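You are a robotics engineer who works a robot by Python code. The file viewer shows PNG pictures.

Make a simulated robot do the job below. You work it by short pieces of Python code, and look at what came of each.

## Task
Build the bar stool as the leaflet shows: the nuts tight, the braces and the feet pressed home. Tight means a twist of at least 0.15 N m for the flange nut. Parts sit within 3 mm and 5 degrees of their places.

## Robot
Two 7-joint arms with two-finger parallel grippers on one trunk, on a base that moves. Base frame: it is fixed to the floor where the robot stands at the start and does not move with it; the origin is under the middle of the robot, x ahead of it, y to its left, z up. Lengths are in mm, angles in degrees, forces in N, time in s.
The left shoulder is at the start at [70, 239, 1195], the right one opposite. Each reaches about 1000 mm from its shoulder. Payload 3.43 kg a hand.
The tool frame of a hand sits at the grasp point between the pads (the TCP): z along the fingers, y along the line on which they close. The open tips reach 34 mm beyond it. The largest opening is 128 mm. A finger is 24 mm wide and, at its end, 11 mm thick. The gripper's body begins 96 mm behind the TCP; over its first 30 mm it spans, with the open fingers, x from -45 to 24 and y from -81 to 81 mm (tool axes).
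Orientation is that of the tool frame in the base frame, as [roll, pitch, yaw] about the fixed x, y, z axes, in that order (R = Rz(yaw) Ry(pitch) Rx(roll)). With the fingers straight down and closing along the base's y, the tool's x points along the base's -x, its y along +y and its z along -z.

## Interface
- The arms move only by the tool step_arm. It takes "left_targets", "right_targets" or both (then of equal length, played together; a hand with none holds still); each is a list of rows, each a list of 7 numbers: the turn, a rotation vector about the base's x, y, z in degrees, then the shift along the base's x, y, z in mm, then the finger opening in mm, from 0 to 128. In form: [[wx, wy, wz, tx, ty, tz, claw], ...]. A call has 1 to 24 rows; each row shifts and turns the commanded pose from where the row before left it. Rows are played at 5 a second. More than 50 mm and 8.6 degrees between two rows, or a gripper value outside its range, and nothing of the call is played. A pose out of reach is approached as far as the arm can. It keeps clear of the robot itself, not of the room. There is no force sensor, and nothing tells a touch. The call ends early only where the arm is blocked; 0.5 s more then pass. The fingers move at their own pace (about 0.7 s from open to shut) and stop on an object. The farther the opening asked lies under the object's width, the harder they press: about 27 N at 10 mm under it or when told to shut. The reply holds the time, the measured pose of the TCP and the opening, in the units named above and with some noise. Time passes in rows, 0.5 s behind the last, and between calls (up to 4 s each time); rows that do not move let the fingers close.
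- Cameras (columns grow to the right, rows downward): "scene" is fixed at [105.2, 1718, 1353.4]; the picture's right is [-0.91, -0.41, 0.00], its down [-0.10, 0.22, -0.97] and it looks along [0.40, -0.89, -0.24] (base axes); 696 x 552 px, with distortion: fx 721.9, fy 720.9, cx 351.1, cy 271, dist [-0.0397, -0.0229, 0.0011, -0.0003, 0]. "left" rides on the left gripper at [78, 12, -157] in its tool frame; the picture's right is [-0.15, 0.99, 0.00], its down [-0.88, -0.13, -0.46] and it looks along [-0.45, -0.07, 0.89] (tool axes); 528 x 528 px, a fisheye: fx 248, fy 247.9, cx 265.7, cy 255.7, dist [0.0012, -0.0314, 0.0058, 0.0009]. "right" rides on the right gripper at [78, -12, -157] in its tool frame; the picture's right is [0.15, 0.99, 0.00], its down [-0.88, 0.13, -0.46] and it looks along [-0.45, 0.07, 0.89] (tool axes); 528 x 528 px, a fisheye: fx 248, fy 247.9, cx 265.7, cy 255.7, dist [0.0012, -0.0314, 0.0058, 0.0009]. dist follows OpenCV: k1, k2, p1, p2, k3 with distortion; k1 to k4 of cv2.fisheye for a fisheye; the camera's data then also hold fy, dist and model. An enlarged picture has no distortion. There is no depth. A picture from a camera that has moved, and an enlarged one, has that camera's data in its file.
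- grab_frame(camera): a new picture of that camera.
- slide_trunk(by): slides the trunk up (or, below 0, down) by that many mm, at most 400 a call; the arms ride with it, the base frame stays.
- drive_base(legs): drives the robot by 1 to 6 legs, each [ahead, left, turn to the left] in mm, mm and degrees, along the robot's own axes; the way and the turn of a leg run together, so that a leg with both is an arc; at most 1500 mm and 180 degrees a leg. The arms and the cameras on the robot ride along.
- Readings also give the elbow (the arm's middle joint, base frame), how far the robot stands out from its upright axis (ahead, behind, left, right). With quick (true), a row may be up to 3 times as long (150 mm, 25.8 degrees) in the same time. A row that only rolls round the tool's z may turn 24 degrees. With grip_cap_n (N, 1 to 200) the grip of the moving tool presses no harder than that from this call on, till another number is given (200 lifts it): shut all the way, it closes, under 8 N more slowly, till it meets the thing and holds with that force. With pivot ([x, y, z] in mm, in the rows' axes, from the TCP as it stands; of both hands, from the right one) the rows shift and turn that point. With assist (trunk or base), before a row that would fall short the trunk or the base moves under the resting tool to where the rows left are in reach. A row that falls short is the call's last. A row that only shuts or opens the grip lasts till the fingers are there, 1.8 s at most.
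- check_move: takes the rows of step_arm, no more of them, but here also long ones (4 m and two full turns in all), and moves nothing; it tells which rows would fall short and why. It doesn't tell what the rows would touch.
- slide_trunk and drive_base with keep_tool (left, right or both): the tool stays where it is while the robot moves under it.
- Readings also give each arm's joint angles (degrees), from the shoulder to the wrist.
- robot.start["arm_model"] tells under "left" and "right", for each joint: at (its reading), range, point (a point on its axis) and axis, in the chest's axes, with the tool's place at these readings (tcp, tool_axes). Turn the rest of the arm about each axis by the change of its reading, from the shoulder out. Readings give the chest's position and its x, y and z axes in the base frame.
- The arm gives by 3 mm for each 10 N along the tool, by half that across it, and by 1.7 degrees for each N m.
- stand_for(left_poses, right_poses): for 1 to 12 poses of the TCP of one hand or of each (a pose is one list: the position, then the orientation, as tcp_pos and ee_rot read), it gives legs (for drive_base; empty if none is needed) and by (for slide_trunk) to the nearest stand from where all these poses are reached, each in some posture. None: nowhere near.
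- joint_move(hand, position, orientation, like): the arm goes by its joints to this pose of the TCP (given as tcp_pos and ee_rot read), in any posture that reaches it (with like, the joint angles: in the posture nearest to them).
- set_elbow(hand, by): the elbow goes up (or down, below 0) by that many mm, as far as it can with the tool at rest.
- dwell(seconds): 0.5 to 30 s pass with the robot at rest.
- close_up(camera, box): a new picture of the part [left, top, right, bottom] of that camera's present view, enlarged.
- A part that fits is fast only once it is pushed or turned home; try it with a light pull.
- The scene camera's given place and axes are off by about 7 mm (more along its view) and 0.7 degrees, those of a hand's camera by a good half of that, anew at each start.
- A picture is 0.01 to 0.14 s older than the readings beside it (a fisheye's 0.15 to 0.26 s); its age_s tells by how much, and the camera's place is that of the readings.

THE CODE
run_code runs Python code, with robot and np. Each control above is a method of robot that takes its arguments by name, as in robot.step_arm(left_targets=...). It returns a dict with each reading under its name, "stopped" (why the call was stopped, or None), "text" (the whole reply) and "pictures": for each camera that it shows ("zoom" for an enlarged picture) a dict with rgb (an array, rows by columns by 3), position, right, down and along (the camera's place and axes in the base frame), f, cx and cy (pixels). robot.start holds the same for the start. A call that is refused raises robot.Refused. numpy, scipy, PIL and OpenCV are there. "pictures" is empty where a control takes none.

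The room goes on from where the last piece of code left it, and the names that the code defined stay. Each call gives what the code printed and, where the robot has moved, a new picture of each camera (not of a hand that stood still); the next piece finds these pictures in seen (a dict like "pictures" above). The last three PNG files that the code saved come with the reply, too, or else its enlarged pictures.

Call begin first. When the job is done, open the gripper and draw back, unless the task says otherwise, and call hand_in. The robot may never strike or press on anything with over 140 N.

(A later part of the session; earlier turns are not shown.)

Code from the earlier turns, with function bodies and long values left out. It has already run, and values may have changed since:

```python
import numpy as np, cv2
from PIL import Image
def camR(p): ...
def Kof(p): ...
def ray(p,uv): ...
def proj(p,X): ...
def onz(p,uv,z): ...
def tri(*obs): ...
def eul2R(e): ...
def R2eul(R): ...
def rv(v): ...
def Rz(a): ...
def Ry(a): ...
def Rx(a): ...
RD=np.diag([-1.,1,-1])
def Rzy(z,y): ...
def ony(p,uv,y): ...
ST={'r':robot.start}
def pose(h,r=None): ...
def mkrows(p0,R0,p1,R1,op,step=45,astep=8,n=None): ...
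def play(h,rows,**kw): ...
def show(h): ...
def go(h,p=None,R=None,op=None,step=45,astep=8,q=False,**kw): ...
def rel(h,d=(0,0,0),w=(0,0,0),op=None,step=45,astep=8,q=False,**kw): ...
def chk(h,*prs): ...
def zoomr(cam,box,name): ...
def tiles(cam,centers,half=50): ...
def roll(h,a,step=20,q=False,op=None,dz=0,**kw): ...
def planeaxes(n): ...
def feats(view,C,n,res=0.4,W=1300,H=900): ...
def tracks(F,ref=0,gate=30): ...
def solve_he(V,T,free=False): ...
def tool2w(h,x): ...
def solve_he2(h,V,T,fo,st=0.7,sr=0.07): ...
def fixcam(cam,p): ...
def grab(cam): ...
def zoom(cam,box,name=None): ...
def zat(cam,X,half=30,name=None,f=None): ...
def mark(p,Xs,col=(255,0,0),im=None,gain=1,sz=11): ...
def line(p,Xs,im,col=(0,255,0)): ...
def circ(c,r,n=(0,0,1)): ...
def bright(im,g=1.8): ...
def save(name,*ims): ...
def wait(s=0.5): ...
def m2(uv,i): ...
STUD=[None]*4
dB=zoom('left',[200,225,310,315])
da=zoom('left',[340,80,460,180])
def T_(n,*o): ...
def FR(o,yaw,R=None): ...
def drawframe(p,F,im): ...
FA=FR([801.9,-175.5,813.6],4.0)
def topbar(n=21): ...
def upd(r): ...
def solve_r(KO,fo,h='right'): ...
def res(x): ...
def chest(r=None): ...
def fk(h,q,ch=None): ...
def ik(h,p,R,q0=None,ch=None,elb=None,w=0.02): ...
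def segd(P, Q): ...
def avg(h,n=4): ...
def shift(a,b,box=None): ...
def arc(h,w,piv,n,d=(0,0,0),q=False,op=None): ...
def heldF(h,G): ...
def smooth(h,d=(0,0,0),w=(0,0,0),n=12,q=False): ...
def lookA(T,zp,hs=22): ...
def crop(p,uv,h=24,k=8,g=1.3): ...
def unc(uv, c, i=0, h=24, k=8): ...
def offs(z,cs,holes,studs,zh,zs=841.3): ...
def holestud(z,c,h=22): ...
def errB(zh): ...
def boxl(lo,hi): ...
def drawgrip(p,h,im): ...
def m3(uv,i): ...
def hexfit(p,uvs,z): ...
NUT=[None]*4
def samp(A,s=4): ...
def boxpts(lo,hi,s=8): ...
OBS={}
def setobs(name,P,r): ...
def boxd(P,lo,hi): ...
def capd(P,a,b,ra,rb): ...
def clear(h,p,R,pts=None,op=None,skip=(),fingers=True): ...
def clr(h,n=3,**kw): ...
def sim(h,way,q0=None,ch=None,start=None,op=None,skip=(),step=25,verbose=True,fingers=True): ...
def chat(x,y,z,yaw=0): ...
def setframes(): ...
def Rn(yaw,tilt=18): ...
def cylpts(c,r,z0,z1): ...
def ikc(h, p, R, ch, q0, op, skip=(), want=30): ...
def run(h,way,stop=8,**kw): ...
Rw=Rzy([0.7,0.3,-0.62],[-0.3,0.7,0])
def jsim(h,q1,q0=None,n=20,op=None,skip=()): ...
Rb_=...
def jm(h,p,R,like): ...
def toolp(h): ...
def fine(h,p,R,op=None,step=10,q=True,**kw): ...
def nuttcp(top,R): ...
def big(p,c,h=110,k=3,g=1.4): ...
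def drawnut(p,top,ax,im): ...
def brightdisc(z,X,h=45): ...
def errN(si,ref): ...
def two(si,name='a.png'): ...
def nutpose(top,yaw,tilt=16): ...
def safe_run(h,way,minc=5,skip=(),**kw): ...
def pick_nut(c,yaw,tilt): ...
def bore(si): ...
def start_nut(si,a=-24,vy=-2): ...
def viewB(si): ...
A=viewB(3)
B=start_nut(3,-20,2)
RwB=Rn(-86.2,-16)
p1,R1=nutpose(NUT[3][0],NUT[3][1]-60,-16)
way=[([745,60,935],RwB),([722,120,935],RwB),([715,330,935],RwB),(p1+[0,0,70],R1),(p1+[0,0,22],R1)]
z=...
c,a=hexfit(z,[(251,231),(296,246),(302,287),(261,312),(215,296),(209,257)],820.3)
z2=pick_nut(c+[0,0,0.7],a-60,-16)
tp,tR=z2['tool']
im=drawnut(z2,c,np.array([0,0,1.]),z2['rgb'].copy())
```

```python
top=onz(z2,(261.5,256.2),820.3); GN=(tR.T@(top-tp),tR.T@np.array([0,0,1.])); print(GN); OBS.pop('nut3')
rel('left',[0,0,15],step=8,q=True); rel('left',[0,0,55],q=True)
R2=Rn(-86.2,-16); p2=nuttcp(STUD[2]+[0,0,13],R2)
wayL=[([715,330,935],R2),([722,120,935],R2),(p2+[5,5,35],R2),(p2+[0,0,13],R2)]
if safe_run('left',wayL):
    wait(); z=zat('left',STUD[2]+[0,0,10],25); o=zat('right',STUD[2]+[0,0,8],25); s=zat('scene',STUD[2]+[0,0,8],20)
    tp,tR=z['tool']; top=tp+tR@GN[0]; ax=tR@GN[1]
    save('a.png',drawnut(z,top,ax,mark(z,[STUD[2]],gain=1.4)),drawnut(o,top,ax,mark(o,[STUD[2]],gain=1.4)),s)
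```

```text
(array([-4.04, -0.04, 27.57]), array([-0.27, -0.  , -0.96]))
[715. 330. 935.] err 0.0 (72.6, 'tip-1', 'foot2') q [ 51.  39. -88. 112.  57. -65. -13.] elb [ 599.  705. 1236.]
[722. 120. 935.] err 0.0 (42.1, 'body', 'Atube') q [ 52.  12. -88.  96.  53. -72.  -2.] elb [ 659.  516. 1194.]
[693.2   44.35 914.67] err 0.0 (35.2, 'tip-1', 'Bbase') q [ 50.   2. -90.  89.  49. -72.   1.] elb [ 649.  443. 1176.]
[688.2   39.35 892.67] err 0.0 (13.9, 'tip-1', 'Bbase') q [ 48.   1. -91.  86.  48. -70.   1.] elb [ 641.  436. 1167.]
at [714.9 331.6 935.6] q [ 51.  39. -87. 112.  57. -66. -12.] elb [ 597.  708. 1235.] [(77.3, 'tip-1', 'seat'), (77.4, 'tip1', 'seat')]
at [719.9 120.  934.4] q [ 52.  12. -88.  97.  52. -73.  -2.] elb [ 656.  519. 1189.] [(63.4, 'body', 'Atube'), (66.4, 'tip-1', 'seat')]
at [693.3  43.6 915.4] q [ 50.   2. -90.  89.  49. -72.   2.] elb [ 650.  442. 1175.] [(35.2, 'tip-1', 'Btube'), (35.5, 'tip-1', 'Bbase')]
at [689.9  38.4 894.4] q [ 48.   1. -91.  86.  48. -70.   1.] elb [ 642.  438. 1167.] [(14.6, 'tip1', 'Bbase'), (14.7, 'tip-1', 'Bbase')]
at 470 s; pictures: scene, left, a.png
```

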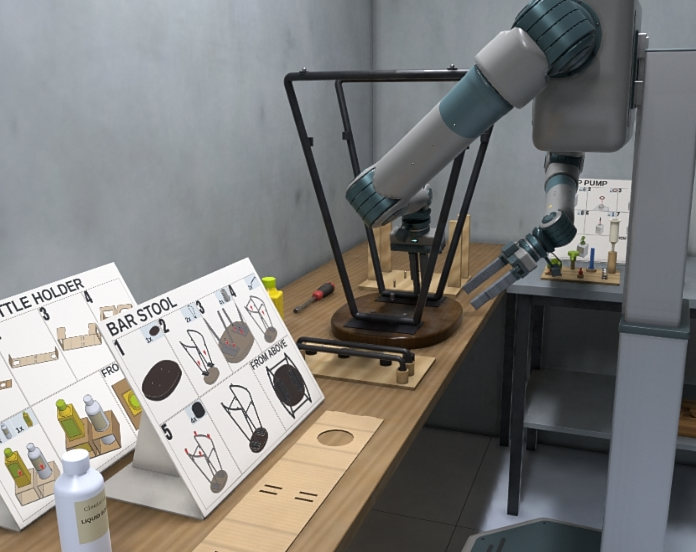

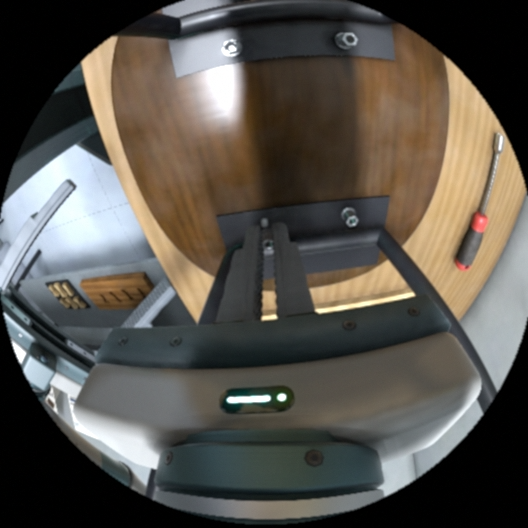

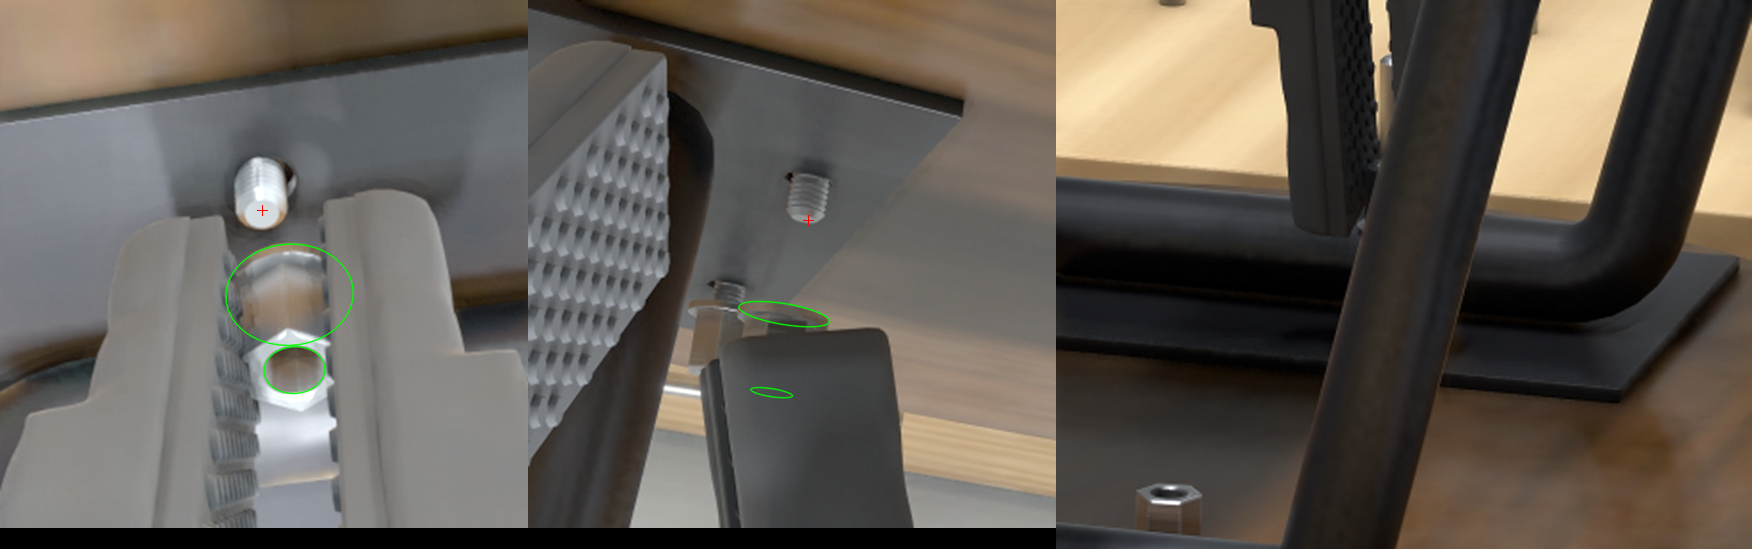

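```python
Sm=onz(z,(262,213),841.3); e=Sm-(top-12.8*ax); print(e)
rel('left',e+[0,0,2],step=6,q=True); wait()
A=viewB(2); save('a.png',*A[:2])
```

```text
[ -2.43   0.53 -15.17]
bottom [-0.59 -0.59  0.54]
at 471 s; pictures: scene, left, a.png
```

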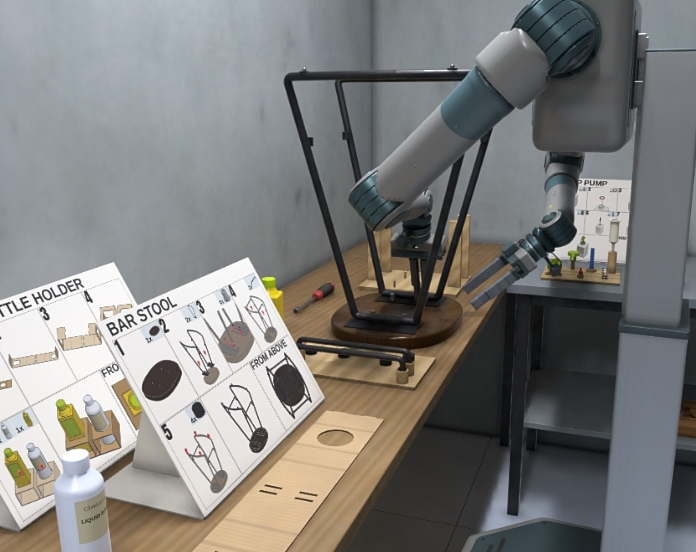

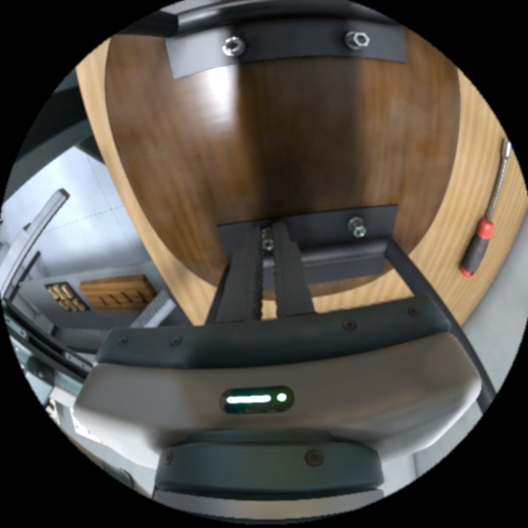

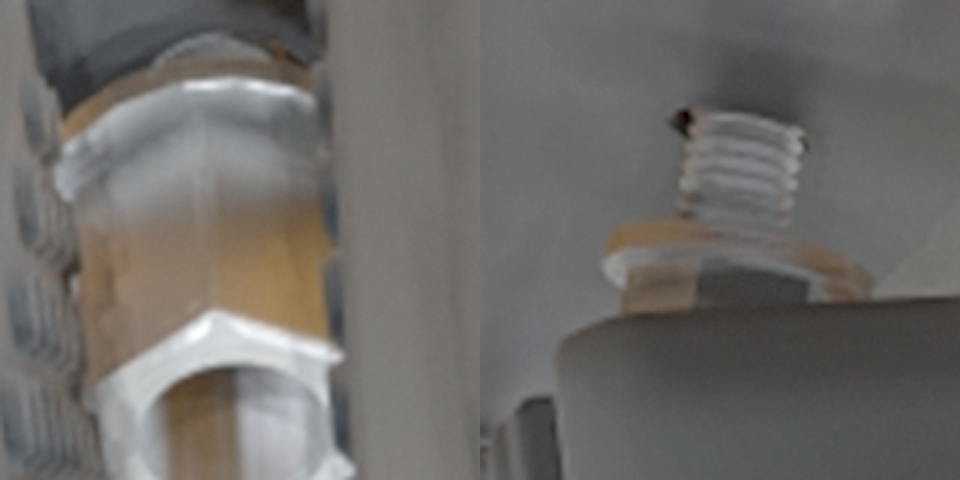

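```python
rel('left',[0,-0.3,-3.5],q=True); wait(); A=viewB(2); save('a.png',*A[:2])
```

```text
bottom [-0.51 -0.69 -1.44]
at 472 s; pictures: scene, a.png
```

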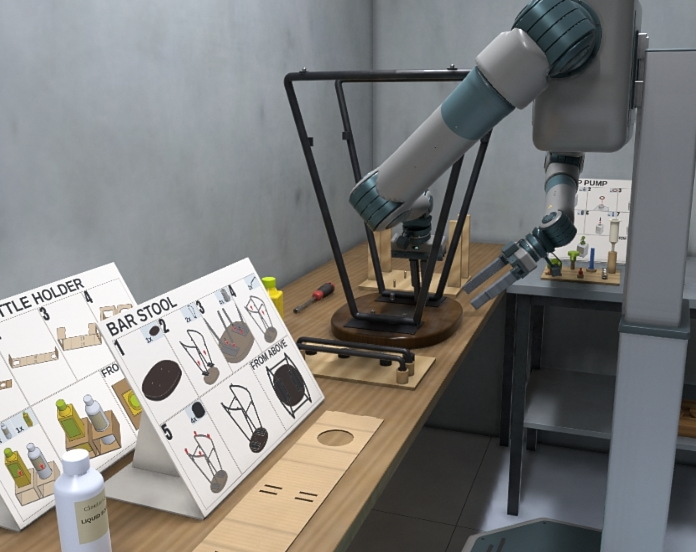

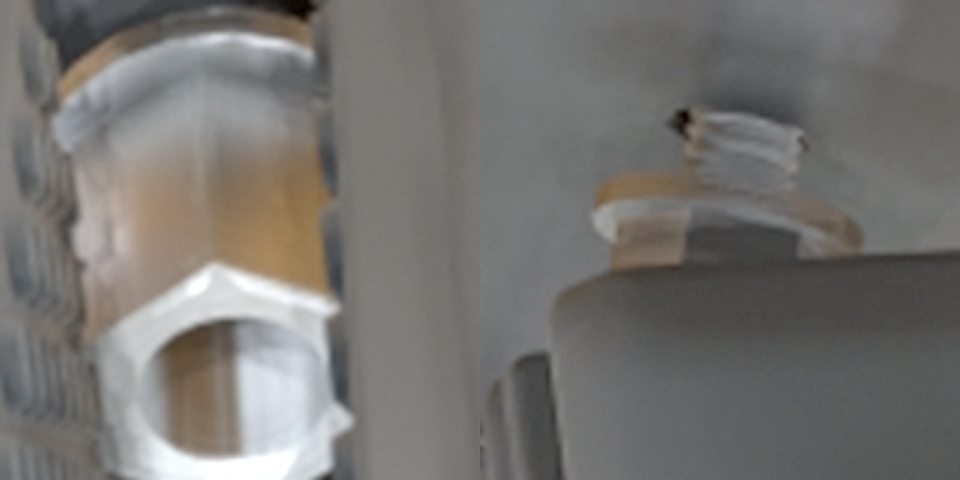

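```python
B=start_nut(2,-16,2); save('b.png',*viewB(2)[:2])
Rd=Rn(-86.2,0)
safe_run('left',[([722,80,935],RwB),([760,100,950],Rd)],op=15); wait()
dC=zat('left',[988,20,818],75)
safe_run('left',[([770,105,950],Rz(-10)@RD@Ry(-25))],op=15); rel('left',op=100); wait()
dD=zat('left',[988,20,818],75); save('a.png',dC,dD)
```

```text
left [690.6  39.8 877.3] [-179.9   16.    77.7] op 9.2 q [ 49.9   0.1 -93.3  80.6  55.7 -66.2 -18.9] elb [ 647.5  429.6 1176.9] t 474.1
[(3.5, 'tip1', 'Bbase'), (6.5, 'tip-1', 'Bbase'), (19.6, 'tip-1', 'Btube')]
left [691.8  41.3 894.3] [-179.9   15.9   77.6] op 15.1 q [ 50.9   0.8 -92.7  83.6  55.9 -68.1 -17.5] elb [ 652.3  433.8 1181.8] t 478.7
bottom [-0.13  1.57 15.78]
[722.  80. 935.] err 0.0 (34.0, 'tip-1', 'n2') q [ 52.   7. -88.  91.  53. -72.  -2.] elb [ 660.  477. 1192.]
[760. 100. 950.] err 0.0 (70.5, 'bump', 'Btube') q [ 58.   0. -90.  81.  58. -85.  -4.] elb [ 686.  427. 1230.]
at [720.1  80.4 935.6] q [ 52.   7. -89.  92.  53. -72.  -0.] elb [ 662.  480. 1192.] [(60.8, 'tip-1', 'n2'), (64.0, 'tip1', 'n3')]
at [760.1  99.8 950. ] q [ 59.   0. -90.  82.  59. -85.  -3.] elb [ 686.  430. 1233.] [(70.3, 'bump', 'Btube'), (72.0, 'cam', 'Atube')]
[770. 105. 950.] err 0.0 (29.1, 'fore', 'Atube') q [ 41.   4. -79.  96.  18. -91.  71.] elb [ 611.  454. 1138.]
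at [770.9 105.2 950.9] q [ 42.   4. -81.  96.  18. -91.  73.] elb [ 617.  458. 1141.] [(31.4, 'fore', 'Atube'), (53.6, 'cam', 'Atube')]
left [771.9 104.8 949.9] [179.8  25.2 170. ] op 100.1 q [ 42.5   3.6 -80.6  96.   18.4 -91.1  72.8] elb [ 615.1  457.5 1143.3] t 485.5
at 486 s; pictures: scene, left, b.png, a.png
```

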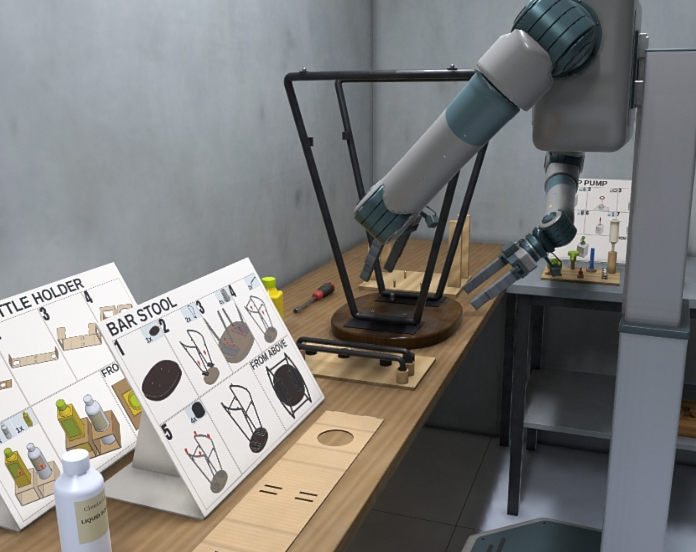

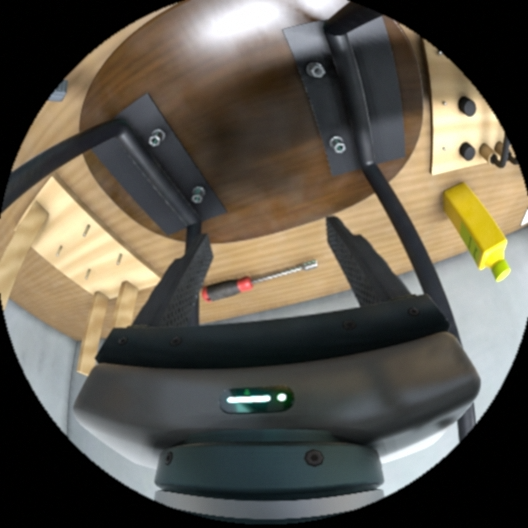

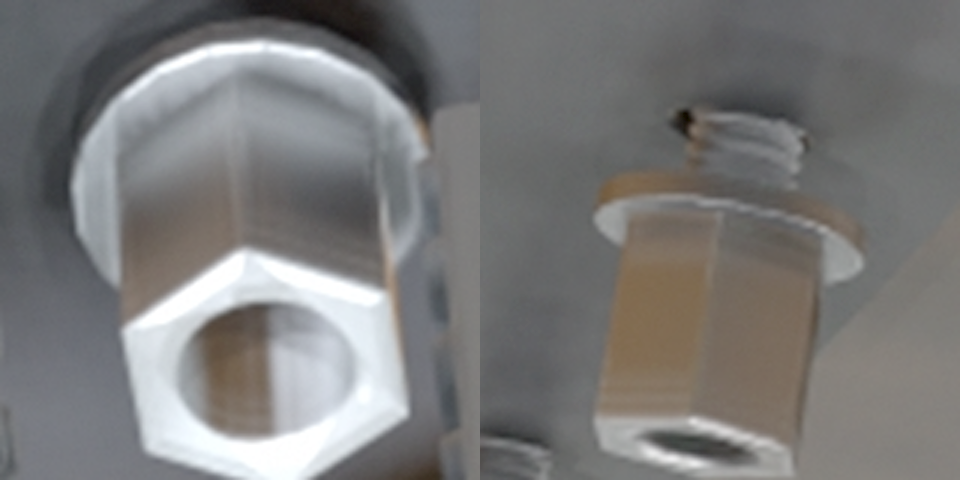

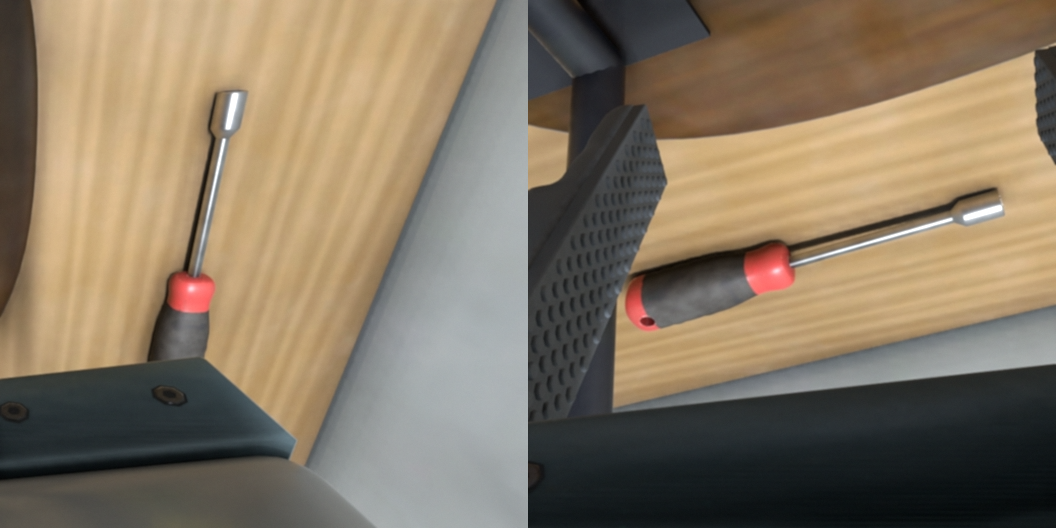

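```python
tip,e=tri((dC,(233,92)),(dD,(1001-528,202)),(dB,(1015-528,247)),(da,(921-528,198))); print(tip,e)
neck,e=tri((dC,(195,276)),(dD,(791-528,263)),(dB,(774-528,277)),(da,(667-528,377))); print(neck,e)
dv=(tip-neck)/np.linalg.norm(tip-neck); print(dv,np.linalg.norm(tip-neck))
def axial(p,uv,o=None,d=None):
    o=neck if o is None else o; d=dv if d is None else d
    v=ray(p,uv); c=p['position']; A=np.c_[d,-v]; s,t=np.linalg.lstsq(A,c-o,rcond=None)[0]; return round(s,1),round(np.linalg.norm(o+s*d-c-t*v),1)
for uv in [(582,295),(600,264),(610,327),(650,259),(650,321),(700,254),(700,312),(728,253),(728,303),(755,249),(757,303),(975,236),(975,266)]: print(uv,axial(dB,(uv[0]-528,uv[1])))
for uv in [(626,305),(650,275),(660,328),(690,262),(705,313),(745,251),(755,294),(775,241),(783,290),(980,194),(985,222)]: print(uv,axial(dD,(uv[0]-528,uv[1])))
```

```text
[998.3  134.62 809.16] [0.62 0.34 1.76 1.46]
[1003.58   10.05  813.63] [0.8  0.89 0.84 1.44]
[-0.04  1.   -0.04] 124.76386824866178
(582, 295) (np.float64(-106.0), np.float64(3.0))
(600, 264) (np.float64(-93.6), np.float64(18.3))
(610, 327) (np.float64(-91.9), np.float64(15.8))
(650, 259) (np.float64(-65.4), np.float64(17.6))
(650, 321) (np.float64(-69.2), np.float64(15.1))
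(700, 254) (np.float64(-37.5), np.float64(16.9))
(700, 312) (np.float64(-41.2), np.float64(13.5))
(728, 253) (np.float64(-22.3), np.float64(15.6))
(728, 303) (np.float64(-25.4), np.float64(10.5))
(755, 249) (np.float64(-7.5), np.float64(15.9))
(757, 303) (np.float64(-9.8), np.float64(12.3))
(975, 236) (np.float64(107.3), np.float64(8.4))
(975, 266) (np.float64(105.4), np.float64(6.6))
(626, 305) (np.float64(-106.4), np.float64(3.0))
(650, 275) (np.float64(-85.9), np.float64(16.3))
(660, 328) (np.float64(-88.4), np.float64(15.8))
(690, 262) (np.float64(-58.9), np.float64(17.0))
(705, 313) (np.float64(-58.1), np.float64(14.4))
(745, 251) (np.float64(-23.9), np.float64(14.0))
(755, 294) (np.float64(-25.1), np.float64(11.6))
(775, 241) (np.float64(-4.7), np.float64(14.7))
(783, 290) (np.float64(-7.9), np.float64(13.7))
(980, 194) (np.float64(115.4), np.float64(7.6))
(985, 222) (np.float64(113.6), np.float64(7.8))
at 486 s; pictures: none, as the robot has not moved
```

```python
safe_run('left',[([740,105,950],Rn(-86.2,0)),([715,380,950],Rn(-86.2,0)),([640,470,1020],Rn(-60,0))],op=30)
safe_run('right',[([490,-100,900],Rw),([530,-230,980],Rb_)],op=60)
gD=neck-dv*18
def drvpose(ty,tx,flip=False):
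    zdir=np.array([np.tan(np.radians(tx)),np.tan(np.radians(ty)),-1]); y=np.cross(dv,zdir)*(-1 if flip else 1); R=Rzy(zdir,y)
    return gD-R[:,2]*24,R
for ty,tx in [(15,0),(15,8),(5,0)]:
  for flip in (False,True):
    p,R=drvpose(ty,tx,flip); print(ty,tx,flip,'toolx',R[:,0],clear('right',p,R,op=50)[:3])
    ikc('right',p,R,chat(260,-60,1250),[70,30,-70,60,-70,90,0],50)
```

```text
[740. 105. 950.] err 0.0 (41.9, 'fore', 'Atube') q [ 58.   1. -91.  85.  58. -86.  -1.] elb [ 684.  436. 1228.]
[715. 380. 950.] err 0.0 (35.8, 'body', 'Atube') q [ 57.  38. -92. 113.  57. -80.  -8.] elb [ 621.  696. 1261.]
[ 640.  470. 1020.] err 0.0 (73.7, 'tip1', 'brace0') q [ 55.  55. -87. 133.  58. -85.  18.] elb [ 545.  791. 1303.]
at [740.  105.9 950.2] q [ 59.   1. -92.  86.  59. -86.   0.] elb [ 686.  437. 1229.] [(84.1, 'tip-1', 'seat'), (84.1, 'tip1', 'seat')]
at [713.5 379.2 947.4] q [ 58.  38. -93. 114.  57. -80.  -7.] elb [ 623.  699. 1260.] [(69.6, 'tip1', 'brace0'), (69.7, 'tip-1', 'brace0')]
at [ 639.9  471.2 1021.5] q [ 57.  55. -88. 134.  58. -85.  20.] elb [ 550.  796. 1304.] [(127.0, 'tip-1', 'brace1'), (127.1, 'tip1', 'brace1')]
[ 490. -100.  900.] err 0.0 (59.3, 'tip-1', 'Btube') q [  15.   71. -109.  122.  -67.  -56.  115.] elb [ 356. -411. 1286.]
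[ 530. -230.  980.] err 0.0 (81.7, 'tip-1', 'table') q [  19.   86. -104.  131.  -55.  -61.  127.] elb [ 332. -443. 1393.]
at [488.  -98.1 902.7] q [  15.   71. -108.  123.  -68.  -57.  115.] elb [ 356. -410. 1284.] [(71.6, 'tip-1', 'table'), (79.9, 'tip1', 'table')]
at [ 533.5 -228.7  974.3] q [  15.   85. -101.  130.  -56.  -61.  127.] elb [ 335. -443. 1387.] [(99.8, 'tip-1', 'posts'), (105.8, 'tip1', 'posts')]
15 0 False toolx [ 0.04 -0.96 -0.26] [(2.6, 'tip1', 'table'), (2.7, 'tip-1', 'table'), (23.1, 'fin1', 'table')]
   dz 0.0 (-11.0, 'elbow', 'posts') lim 19 [  61.   -4.  -48.   43. -128.   86.  122.] [ 713. -247. 1065.]
   dz 80.0 (64.1, 'fore', 'posts') lim 24 [ 76.   1. -94.  43. -84.  67. 127.] [ 745. -277. 1145.]
   dz 160.0 (70.8, 'fore', 'Btube') lim 6 [  90.   -6. -141.   43.  -33.   50.  115.] [ 753. -235. 1225.]
15 0 True toolx [-0.04  0.96  0.26] [(2.6, 'tip-1', 'table'), (2.7, 'tip1', 'table'), (23.1, 'fin-1', 'table')]
   dz 0.0 (-11.0, 'elbow', 'posts') lim 19 [  61.   -4.  -48.   43. -128.   86.  -58.] [ 713. -247. 1065.]
   dz 80.0 (64.1, 'fore', 'posts') lim 24 [ 76.   1. -94.  43. -84.  67. -53.] [ 745. -277. 1145.]
   dz 160.0 (70.8, 'fore', 'Btube') lim 6 [  90.   -6. -141.   43.  -33.   50.  -65.] [ 753. -235. 1225.]
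15 8 False toolx [ 0.08 -0.97 -0.25] [(1.4, 'tip1', 'table'), (6.4, 'tip-1', 'table'), (18.0, 'fin1', 'table')]
   dz -80.0 (-32.7, 'elbow', 'posts') lim 0 [  48.  -12.  -18.   58. -164.   94.  110.] [ 660. -198.  996.]
   dz 0.0 (2.1, 'elbow', 'posts') lim 27 [  62.    4.  -64.   57. -121.   77.  132.] [ 716. -298. 1063.]
   dz 80.0 (59.3, 'fore', 'posts') lim 29 [ 76.   6. -95.  57. -95.  61. 137.] [ 745. -314. 1143.]
   dz 160.0 (66.6, 'fore', 'Btube') lim 21 [  89.    1. -126.   57.  -64.   43.  134.] [ 757. -284. 1223.]
15 8 True toolx [-0.08  0.97  0.25] [(1.4, 'tip-1', 'table'), (6.4, 'tip1', 'table'), (18.0, 'fin-1', 'table')]
   dz -80.0 (-32.7, 'elbow', 'posts') lim 0 [  48.  -12.  -18.   58. -164.   94.  -70.] [ 660. -198.  996.]
   dz 0.0 (2.1, 'elbow', 'posts') lim 27 [  62.    4.  -64.   57. -121.   77.  -48.] [ 716. -298. 1063.]
   dz 80.0 (59.3, 'fore', 'posts') lim 29 [ 76.   6. -95.  57. -95.  61. -43.] [ 745. -314. 1143.]
   dz 160.0 (66.7, 'fore', 'Btube') lim 21 [  89.    1. -126.   57.  -64.   43.  -46.] [ 757. -284. 1223.]
5 0 False toolx [ 0.04 -1.   -0.09] [(3.2, 'tip-1', 'table'), (3.2, 'tip1', 'table'), (26.0, 'fin1', 'table')]
   dz 0.0 (12.9, 'elbow', 'posts') lim 9 [  61.  -14.  -31.   36. -155.   93.  117.] [ 703. -184. 1073.]
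   dz 80.0 (42.6, 'fore', 'Btube') lim 18 [ 77.  -5. -97.  36. -89.  73. 129.] [ 741. -227. 1153.]
   dz 160.0 (28.1, 'fore', 'Btube') lim 0 [  90.  -13. -147.   37.  -34.   56.  120.] [ 743. -189. 1222.]
5 0 True toolx [-0.04  1.    0.09] [(3.2, 'tip-1', 'table'), (3.2, 'tip1', 'table'), (26.0, 'fin-1', 'table')]
   dz 0.0 (13.0, 'elbow', 'posts') lim 9 [  61.  -14.  -31.   36. -155.   93.  -63.] [ 703. -184. 1073.]
   dz 80.0 (42.6, 'fore', 'Btube') lim 18 [ 77.  -5. -97.  36. -89.  73. -51.] [ 741. -227. 1153.]
   dz 160.0 (28.1, 'fore', 'Btube') lim 0 [  90.  -13. -147.   37.  -34.   56.  -60.] [ 743. -189. 1222.]
at 496 s; pictures: scene, right, left
```

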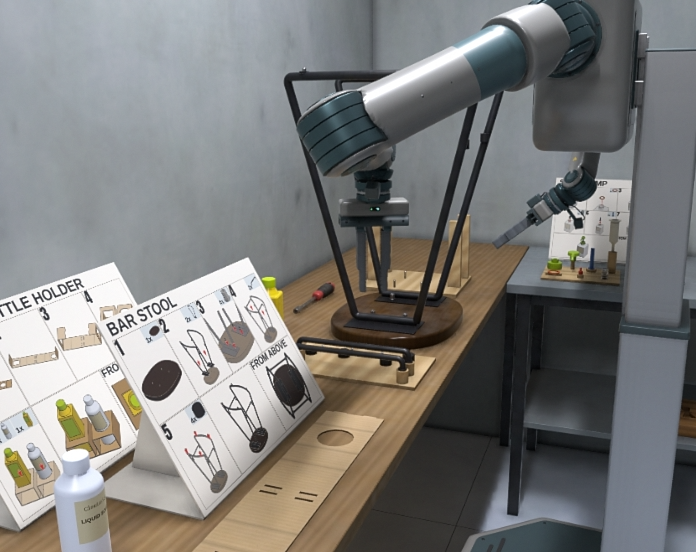

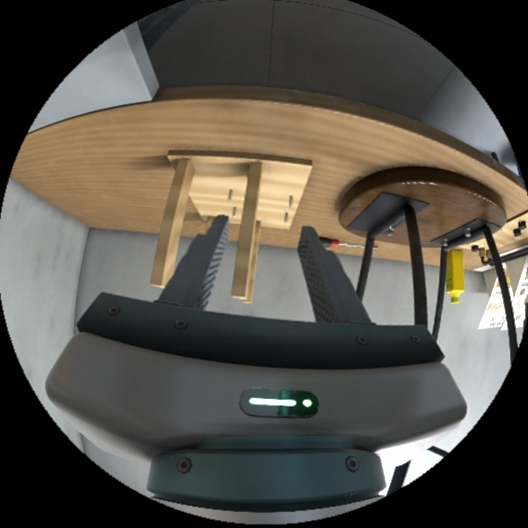

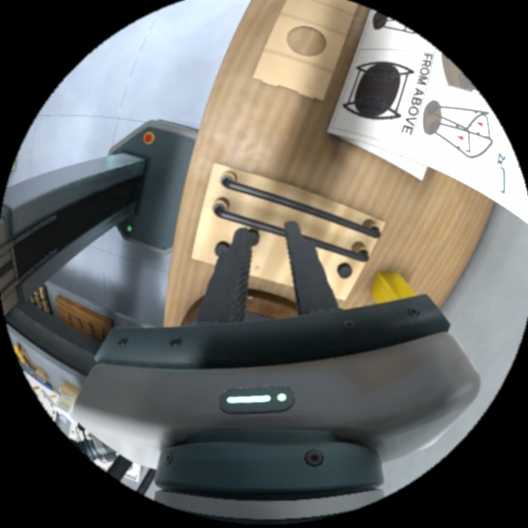

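```python
setobs('driver',samp([neck-dv*92,neck-dv*12]),16); setobs('rackboard',FA(boxpts((-145,-200,-12),(145,20,-3),10)),0)
chP=chat(260,-60,1320)
pD,RDv=drvpose(15,4,True)
qD,e,pts=ik('right',pD,RDv,[76,4,-100,50,-80,60,-48],chP,elb=1185,w=0.005); print(qD,e,pts[3])
wayBack=[(pD+[0,0,100],RDv),(pD+[-20,-70,280],RDv),([800,-280,1180],RDv),([680,-330,1200],RDv)]
qpre,_=sim('right',wayBack,q0=qD,ch=chP,start=(pD,RDv),op=50,skip=('driver','table'))
r=upd(robot.drive_base(legs=[[-250,0,0]])); print(r['robot x, y, heading']); show('left'); show('right')
```

```text
[  72.5    -0.22 -101.64   40.59  -83.35   56.6   -54.5 ] 0.00030192103941574706 [ 735.23 -266.53 1185.  ]
[1002.72  -14.12  937.4 ] err 0.0 (53.5, 'body', 'Btube') q [  81.    5. -101.   54.  -83.   62.  -46.] elb [ 753. -304. 1249.]
[ 982.72  -84.12 1117.4 ] err 0.0 (7.2, 'cam', 'Btube') q [ 96.  18. -97.  73. -77.  72. -40.] elb [ 745. -400. 1360.]
[ 800. -280. 1180.] err 0.0 (15.7, 'cam', 'Btube') q [106.  53. -97. 116. -75.  76. -31.] elb [ 601. -625. 1393.]
[ 680. -330. 1200.] err 0.0 (136.3, 'cam', 'Btube') q [111.  68. -94. 135. -71.  80. -26.] elb [ 505. -687. 1386.]
[-1.0, 222.4, -0.1]
left [ 386.4  469.3 1022.1] [179.7  -0.2 120. ] op 30.0 q [ 56.6  54.9 -88.2 133.7  58.1 -85.2  20.1] elb [ 298.6  791.7 1305.5] t 498.0
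right [ 275.3 -230.5  976.6] [-179.9   50.5  179.8] op 60.0 q [  15.    85.5 -101.2  130.   -56.1  -61.2  126.9] elb [  80.1 -442.5 1388.9] t 498.0
at 498 s; pictures: scene, right, left
```

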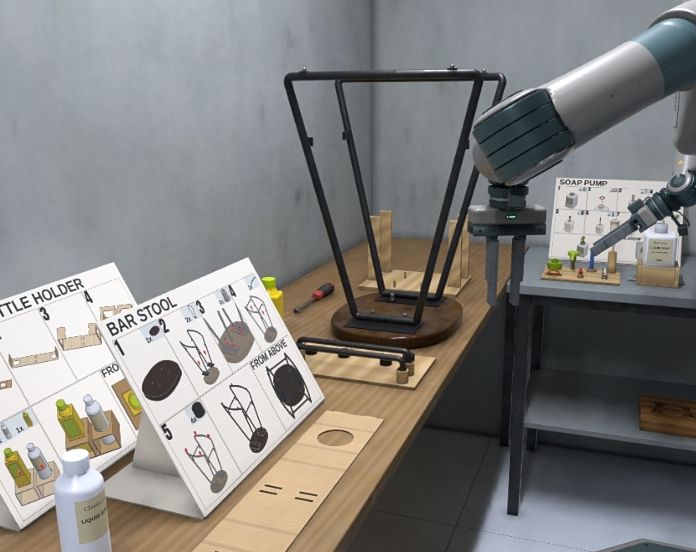

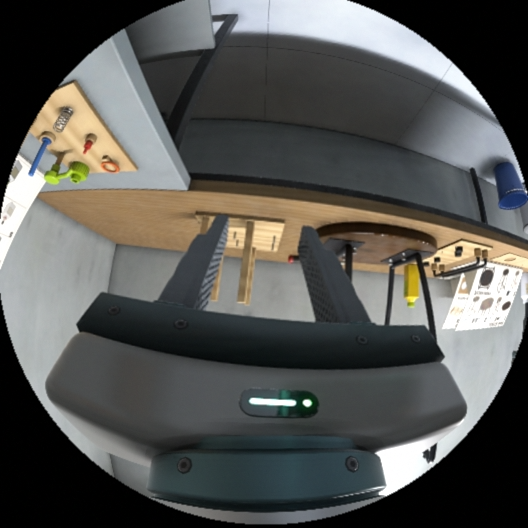

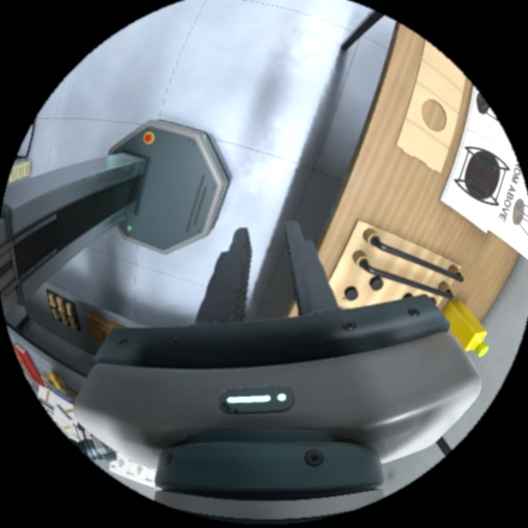

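```python
wayBack=[(pD+[0,0,70],RDv),([1025,-110,1000],RDv),([1020,-240,1100],RDv),([820,-350,1150],RDv),([700,-380,1170],RDv)]
qpre,_=sim('right',wayBack,q0=qD,ch=chP,start=(pD,RDv),op=50,skip=('driver','table'))
r=upd(robot.drive_base(legs=[[-170,0,0]])); print(r['robot x, y, heading'])
pts,ppre,Rpre=fk('right',qpre); print(ppre); jsim('right',qpre)
```

```text
[1002.72  -14.12  907.4 ] err 0.0 (61.1, 'body', 'Btube') q [  79.    4. -102.   51.  -83.   60.  -48.] elb [ 749. -296. 1230.]
[1025. -110. 1000.] err 0.0 (68.4, 'cam', 'Btube') q [ 86.  15. -99.  59. -80.  67. -51.] elb [ 750. -380. 1287.]
[1020. -240. 1100.] err 0.0 (51.8, 'tip-1', 'posts') q [ 94.  29. -97.  67. -75.  75. -57.] elb [ 718. -481. 1342.]
[ 820. -350. 1150.] err 0.0 (67.6, 'tip-1', 'posts') q [102.  60. -97. 111. -77.  77. -42.] elb [ 569. -654. 1367.]
[ 700. -380. 1170.] err 0.0 (117.6, 'tip-1', 'posts') q [107.  74. -95. 130. -74.  81. -37.] elb [ 473. -703. 1360.]
[-169.2, 221.2, 0.1]
[ 270.2   -99.99 1303.54]
jsim (181.9, 'cam', 'Btube') tcp range [ 106.28 -231.05  975.25] [ 270.2    -0.78 1303.54] elbow range [ -91.59 -443.29 1380.15] [  42.12 -422.02 1493.03]
at 500 s; pictures: scene, right, left
```

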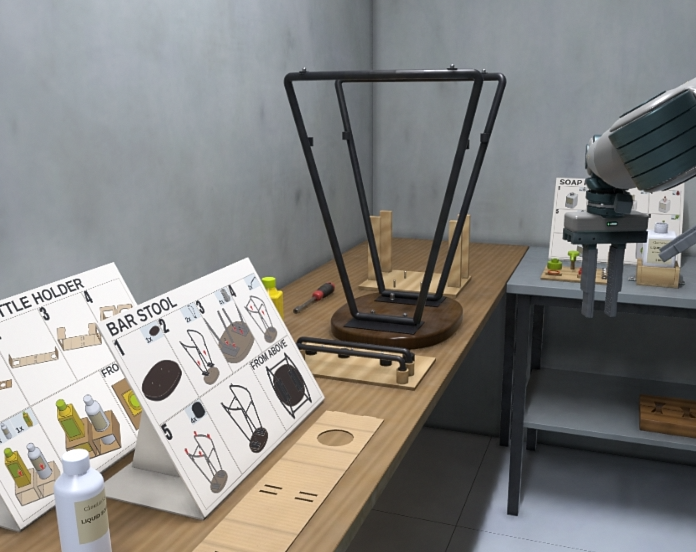

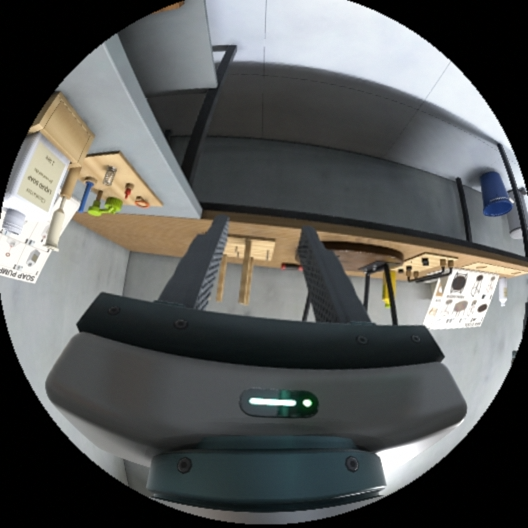

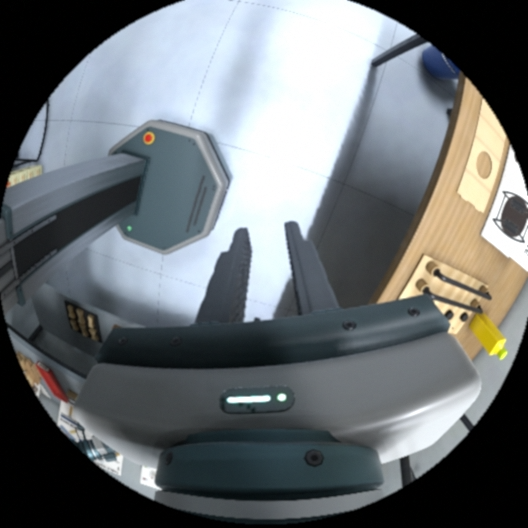

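```python
jm('right',ppre,Rpre,qpre)
cp,_=chest()
safe_run('left',[(cp+[300,480,-380],Rz(-30)@RD),(cp+[140,600,-330],Rz(0)@RD)])
upd(robot.slide_trunk(by=1320-cp[2])); show('left'); show('right'); print(ST['r']['chest position'])
# check base path
def basecheck(b0,b1,z,n=8):
    for s in np.linspace(0,1,n):
        b=np.array(b0)+(np.array(b1)-np.array(b0))*s; ch=chat(b[0],b[1],z); o=[]
        for h in ('left','right'):
            pts,t,R=fk(h,ST['r'][h+'_joint angles'],ch); o.append(clear(h,t,R,pts)[0])
        print(np.round(b),o)
basecheck((-169,221),(100,-60),1320,4); basecheck((100,-60),(260,-60),1320,4)
```

```text
right [ 271.4 -100.9 1302.8] [175.1 -14.9  93.4] op 60.0 q [100.9  74.7 -88.5 130.9 -75.1  82.3 -36.3] elb [  39.9 -420.9 1485.2] t 505.1
[ 136.5  703.  1075.4] err 0.0 (343.9, 'wrist', 'Atube') q [ 54.  95. -86. 134.  69. -65.  14.] elb [-101.  890. 1464.]
[ -23.5  823.  1125.4] err 0.0 (462.5, 'tip1', 'table') q [ 53. 125. -96. 132.  81. -49.   9.] elb [-276.  828. 1586.]
at [ 138.2  703.7 1073.1] q [ 51.  96. -83. 134.  68. -65.  14.] elb [-100.  894. 1466.] [(438.6, 'tip1', 'table'), (448.9, 'fin1', 'table')]
at [ -26.4  822.1 1126.7] q [ 52. 126. -96. 132.  80. -48.  10.] elb [-276.  830. 1592.] [(567.2, 'upper', 'Atube'), (609.0, 'upper', 'Apin')]
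left [-25.9 821.6 991.2] [ 179.8   -0.1 -179.7] op 30.0 q [ 52.8 126.1 -95.7 132.8  80.4 -49.1   9.8] elb [-275.8  825.6 1450.5] t 511.4
right [ 270.1  -99.3 1169.4] [175.2 -14.8  93.5] op 60.0 q [102.8  74.4 -90.5 130.4 -74.7  82.  -36.6] elb [  39.7 -421.4 1350.4] t 511.4
[-167.3, 223.9, 1318.9]
[-169.  221.] [(569.5, 'upper', 'Atube'), (208.2, 'body', 'Btube')]
[-79. 127.] [(457.7, 'upper', 'Atube'), (187.1, 'body', 'Btube')]
[10. 34.] [(356.0, 'upper', 'Atube'), (189.6, 'elbow', 'sidestuff')]
[100. -60.] [(273.4, 'upper', 'Atube'), (140.1, 'tip-1', 'sidestuff')]
[100. -60.] [(273.4, 'upper', 'Atube'), (140.1, 'tip-1', 'sidestuff')]
[153. -60.] [(222.6, 'upper', 'Atube'), (139.1, 'tip1', 'posts')]
[207. -60.] [(172.1, 'upper', 'Atube'), (132.7, 'tip1', 'posts')]
[260. -60.] [(122.4, 'upper', 'Atube'), (128.1, 'tip-1', 'posts')]
at 511 s; pictures: scene, right, left
```

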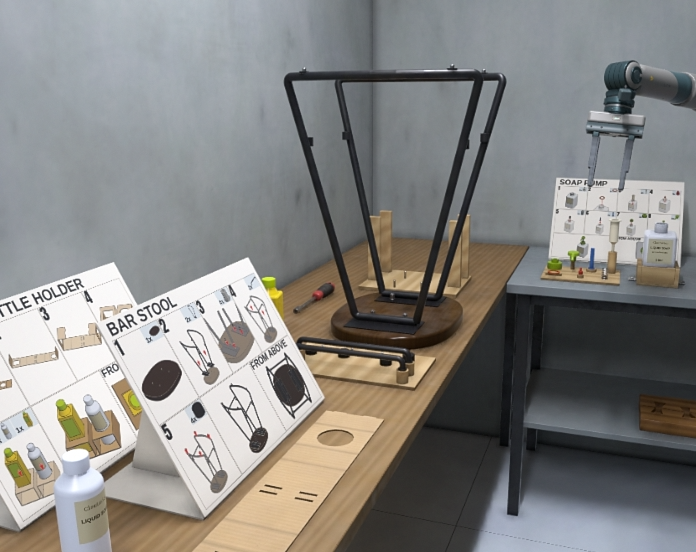

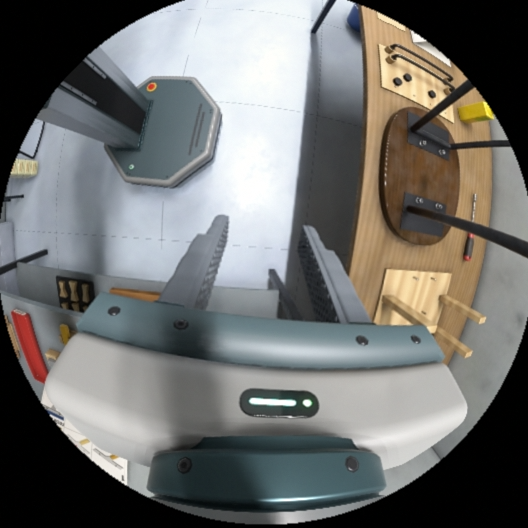

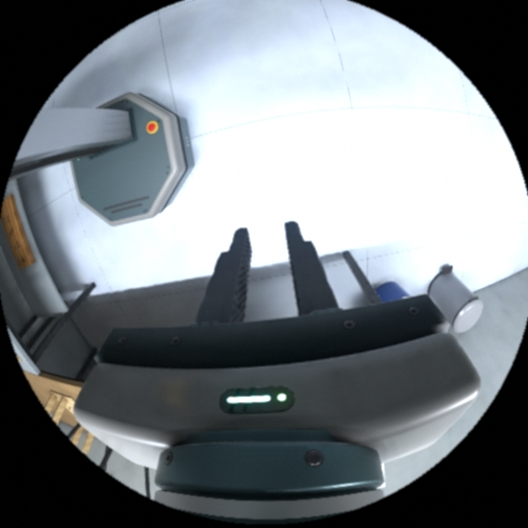

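```python
r=upd(robot.drive_base(legs=[[269,-272,0],[160,0,0]])); print(r['robot x, y, heading']); show('right'); print(clr('left'),clr('right'))
way=[([820,-350,1150],RDv),([1020,-240,1100],RDv),([1025,-110,1000],RDv),(pD+[0,0,70],RDv)]
chk('right',*way,(pD,RDv))
if safe_run('right',way,op=55):
    wait(); z=zat('right',neck,70); save('a.png',mark(z,[neck,tip,gD,neck-dv*106]))
```

```text
[254.3, -48.4, 0.1]
right [ 696.7 -371.  1168. ] [175.4 -14.9  93.6] op 60.0 q [102.7  74.4 -90.5 130.3 -74.7  82.  -36.7] elb [ 464.5 -694.8 1350.8] t 515.4
[(120.6, 'upper', 'Atube'), (142.5, 'upper', 'Asock'), (182.1, 'upper', 'Apin')] [(124.9, 'tip-1', 'posts'), (131.0, 'tip1', 'posts'), (148.4, 'fin-1', 'posts')]
every row is in reach
[ 820. -350. 1150.] err 0.0 (115.6, 'tip-1', 'posts') q [ 99.  60. -92. 110. -77.  79. -44.] elb [ 563. -647. 1354.]
[1020. -240. 1100.] err 0.0 (66.8, 'tip-1', 'posts') q [ 92.  29. -93.  65. -78.  77. -58.] elb [ 713. -473. 1331.]
[1025. -110. 1000.] err 0.0 (49.6, 'tip-1', 'posts') q [ 85.  15. -95.  58. -82.  69. -53.] elb [ 743. -374. 1277.]
[1002.72  -14.12  907.4 ] err 0.0 (44.7, 'tip-1', 'driver') q [ 77.   4. -98.  50. -86.  62. -49.] elb [ 742. -292. 1222.]
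at [ 818.4 -351.5 1148.3] q [ 98.  61. -92. 111. -78.  80. -44.] elb [ 556. -648. 1352.] [(125.2, 'tip1', 'posts'), (127.3, 'tip-1', 'posts')]
at [1019.6 -239.8 1101.9] q [ 92.  30. -93.  66. -78.  77. -58.] elb [ 709. -473. 1333.] [(69.6, 'tip-1', 'posts'), (87.3, 'fin-1', 'posts')]
at [1025.2 -110.9  999. ] q [ 84.  16. -95.  60. -83.  69. -52.] elb [ 743. -382. 1278.] [(81.8, 'cam', 'Btube'), (90.8, 'bump', 'posts')]
at [1002.4  -11.5  907.2] q [ 77.   5. -97.  51. -87.  62. -49.] elb [ 740. -296. 1221.] [(45.0, 'tip-1', 'driver'), (49.3, 'tip1', 'driver')]
at 523 s; pictures: scene, right, left, a.png
```

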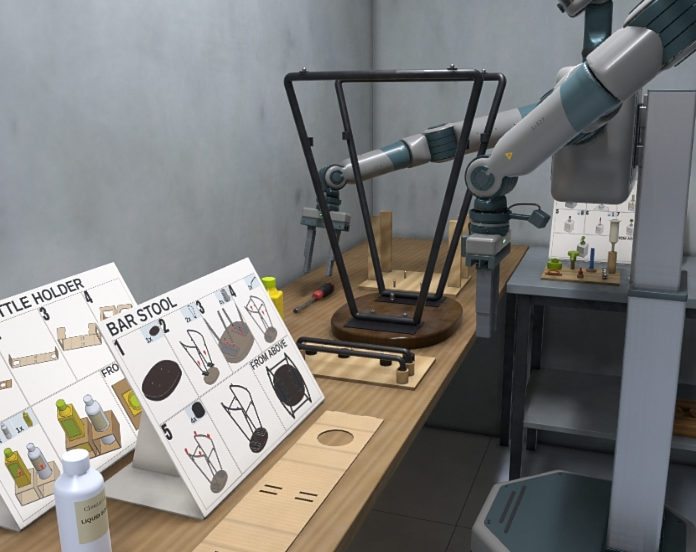

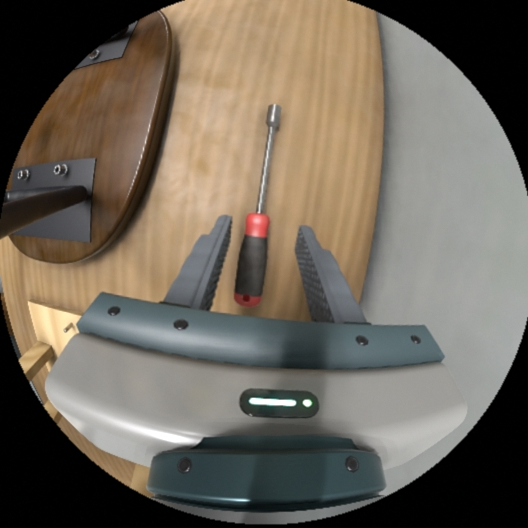

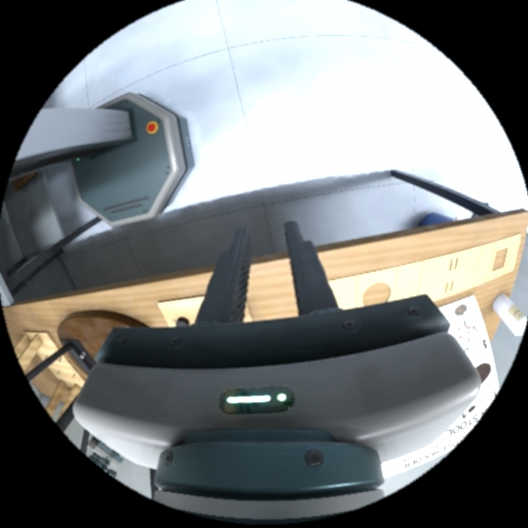

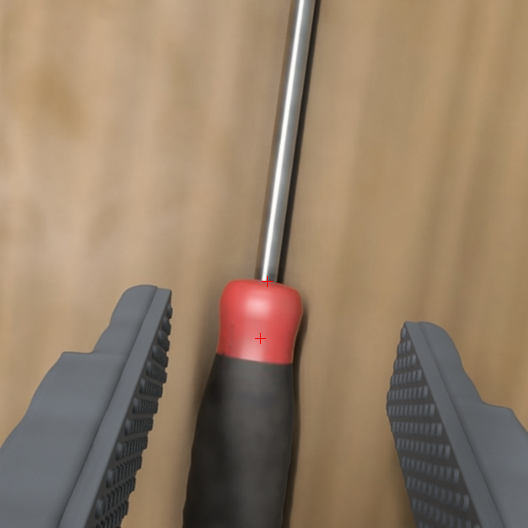

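```python
fine('right',pD+[0,0,20],RDv,step=25,q=False); fine('right',pD+[0,0,0.5],RDv,q=False)
rel('right',op=0); wait(0.7); show('right'); pPick,RPick=toolp('right')
GD=(RPick.T@(neck-pPick),RPick.T@dv); print(GD)
z1=zat('right',neck,70)
rel('right',[0,0,20],step=7,q=True); rel('right',[0,0,50]); wait()
tp,tR=toolp('right'); n_=tp+tR@GD[0]; d_=tR@GD[1]
z2=zat('right',n_+d_*30,110); s=zat('scene',n_,40)
save('a.png',z1,mark(z2,[n_,n_+d_*124.8,n_-d_*106]),mark(s,[n_,n_+d_*124.8,n_-d_*106]))
```

```text
fine err [-0.11 -0.44  0.32] [-0.02 -0.2   0.07]
fine err [0.17 0.81 1.09] [-0.09 -0.19  0.12]
right [1003.2  -12.2  838.3] [175.2 -14.6  94. ] op 26.3 q [ 71.5   1.1 -97.   41.4 -87.5  58.5 -55. ] elb [ 728.4 -266.6 1182. ] t 526.8
right [1002.7  -13.2  837.5] [175.2 -14.6  94. ] op 26.3 q [ 71.5   1.3 -97.1  41.6 -87.5  58.5 -54.9] elb [ 731.6 -265.7 1179.1] t 527.5
(array([16.99, -0.22, 29.34]), array([0.96, 0.  , 0.29]))
right [1003.8  -14.5  908. ] [175.2 -14.8  93.9] op 26.3 q [ 77.2   5.3 -96.6  51.9 -87.3  62.5 -48.3] elb [ 741.6 -298.2 1219.6] t 529.9
at 530 s; pictures: scene, right, a.png
```

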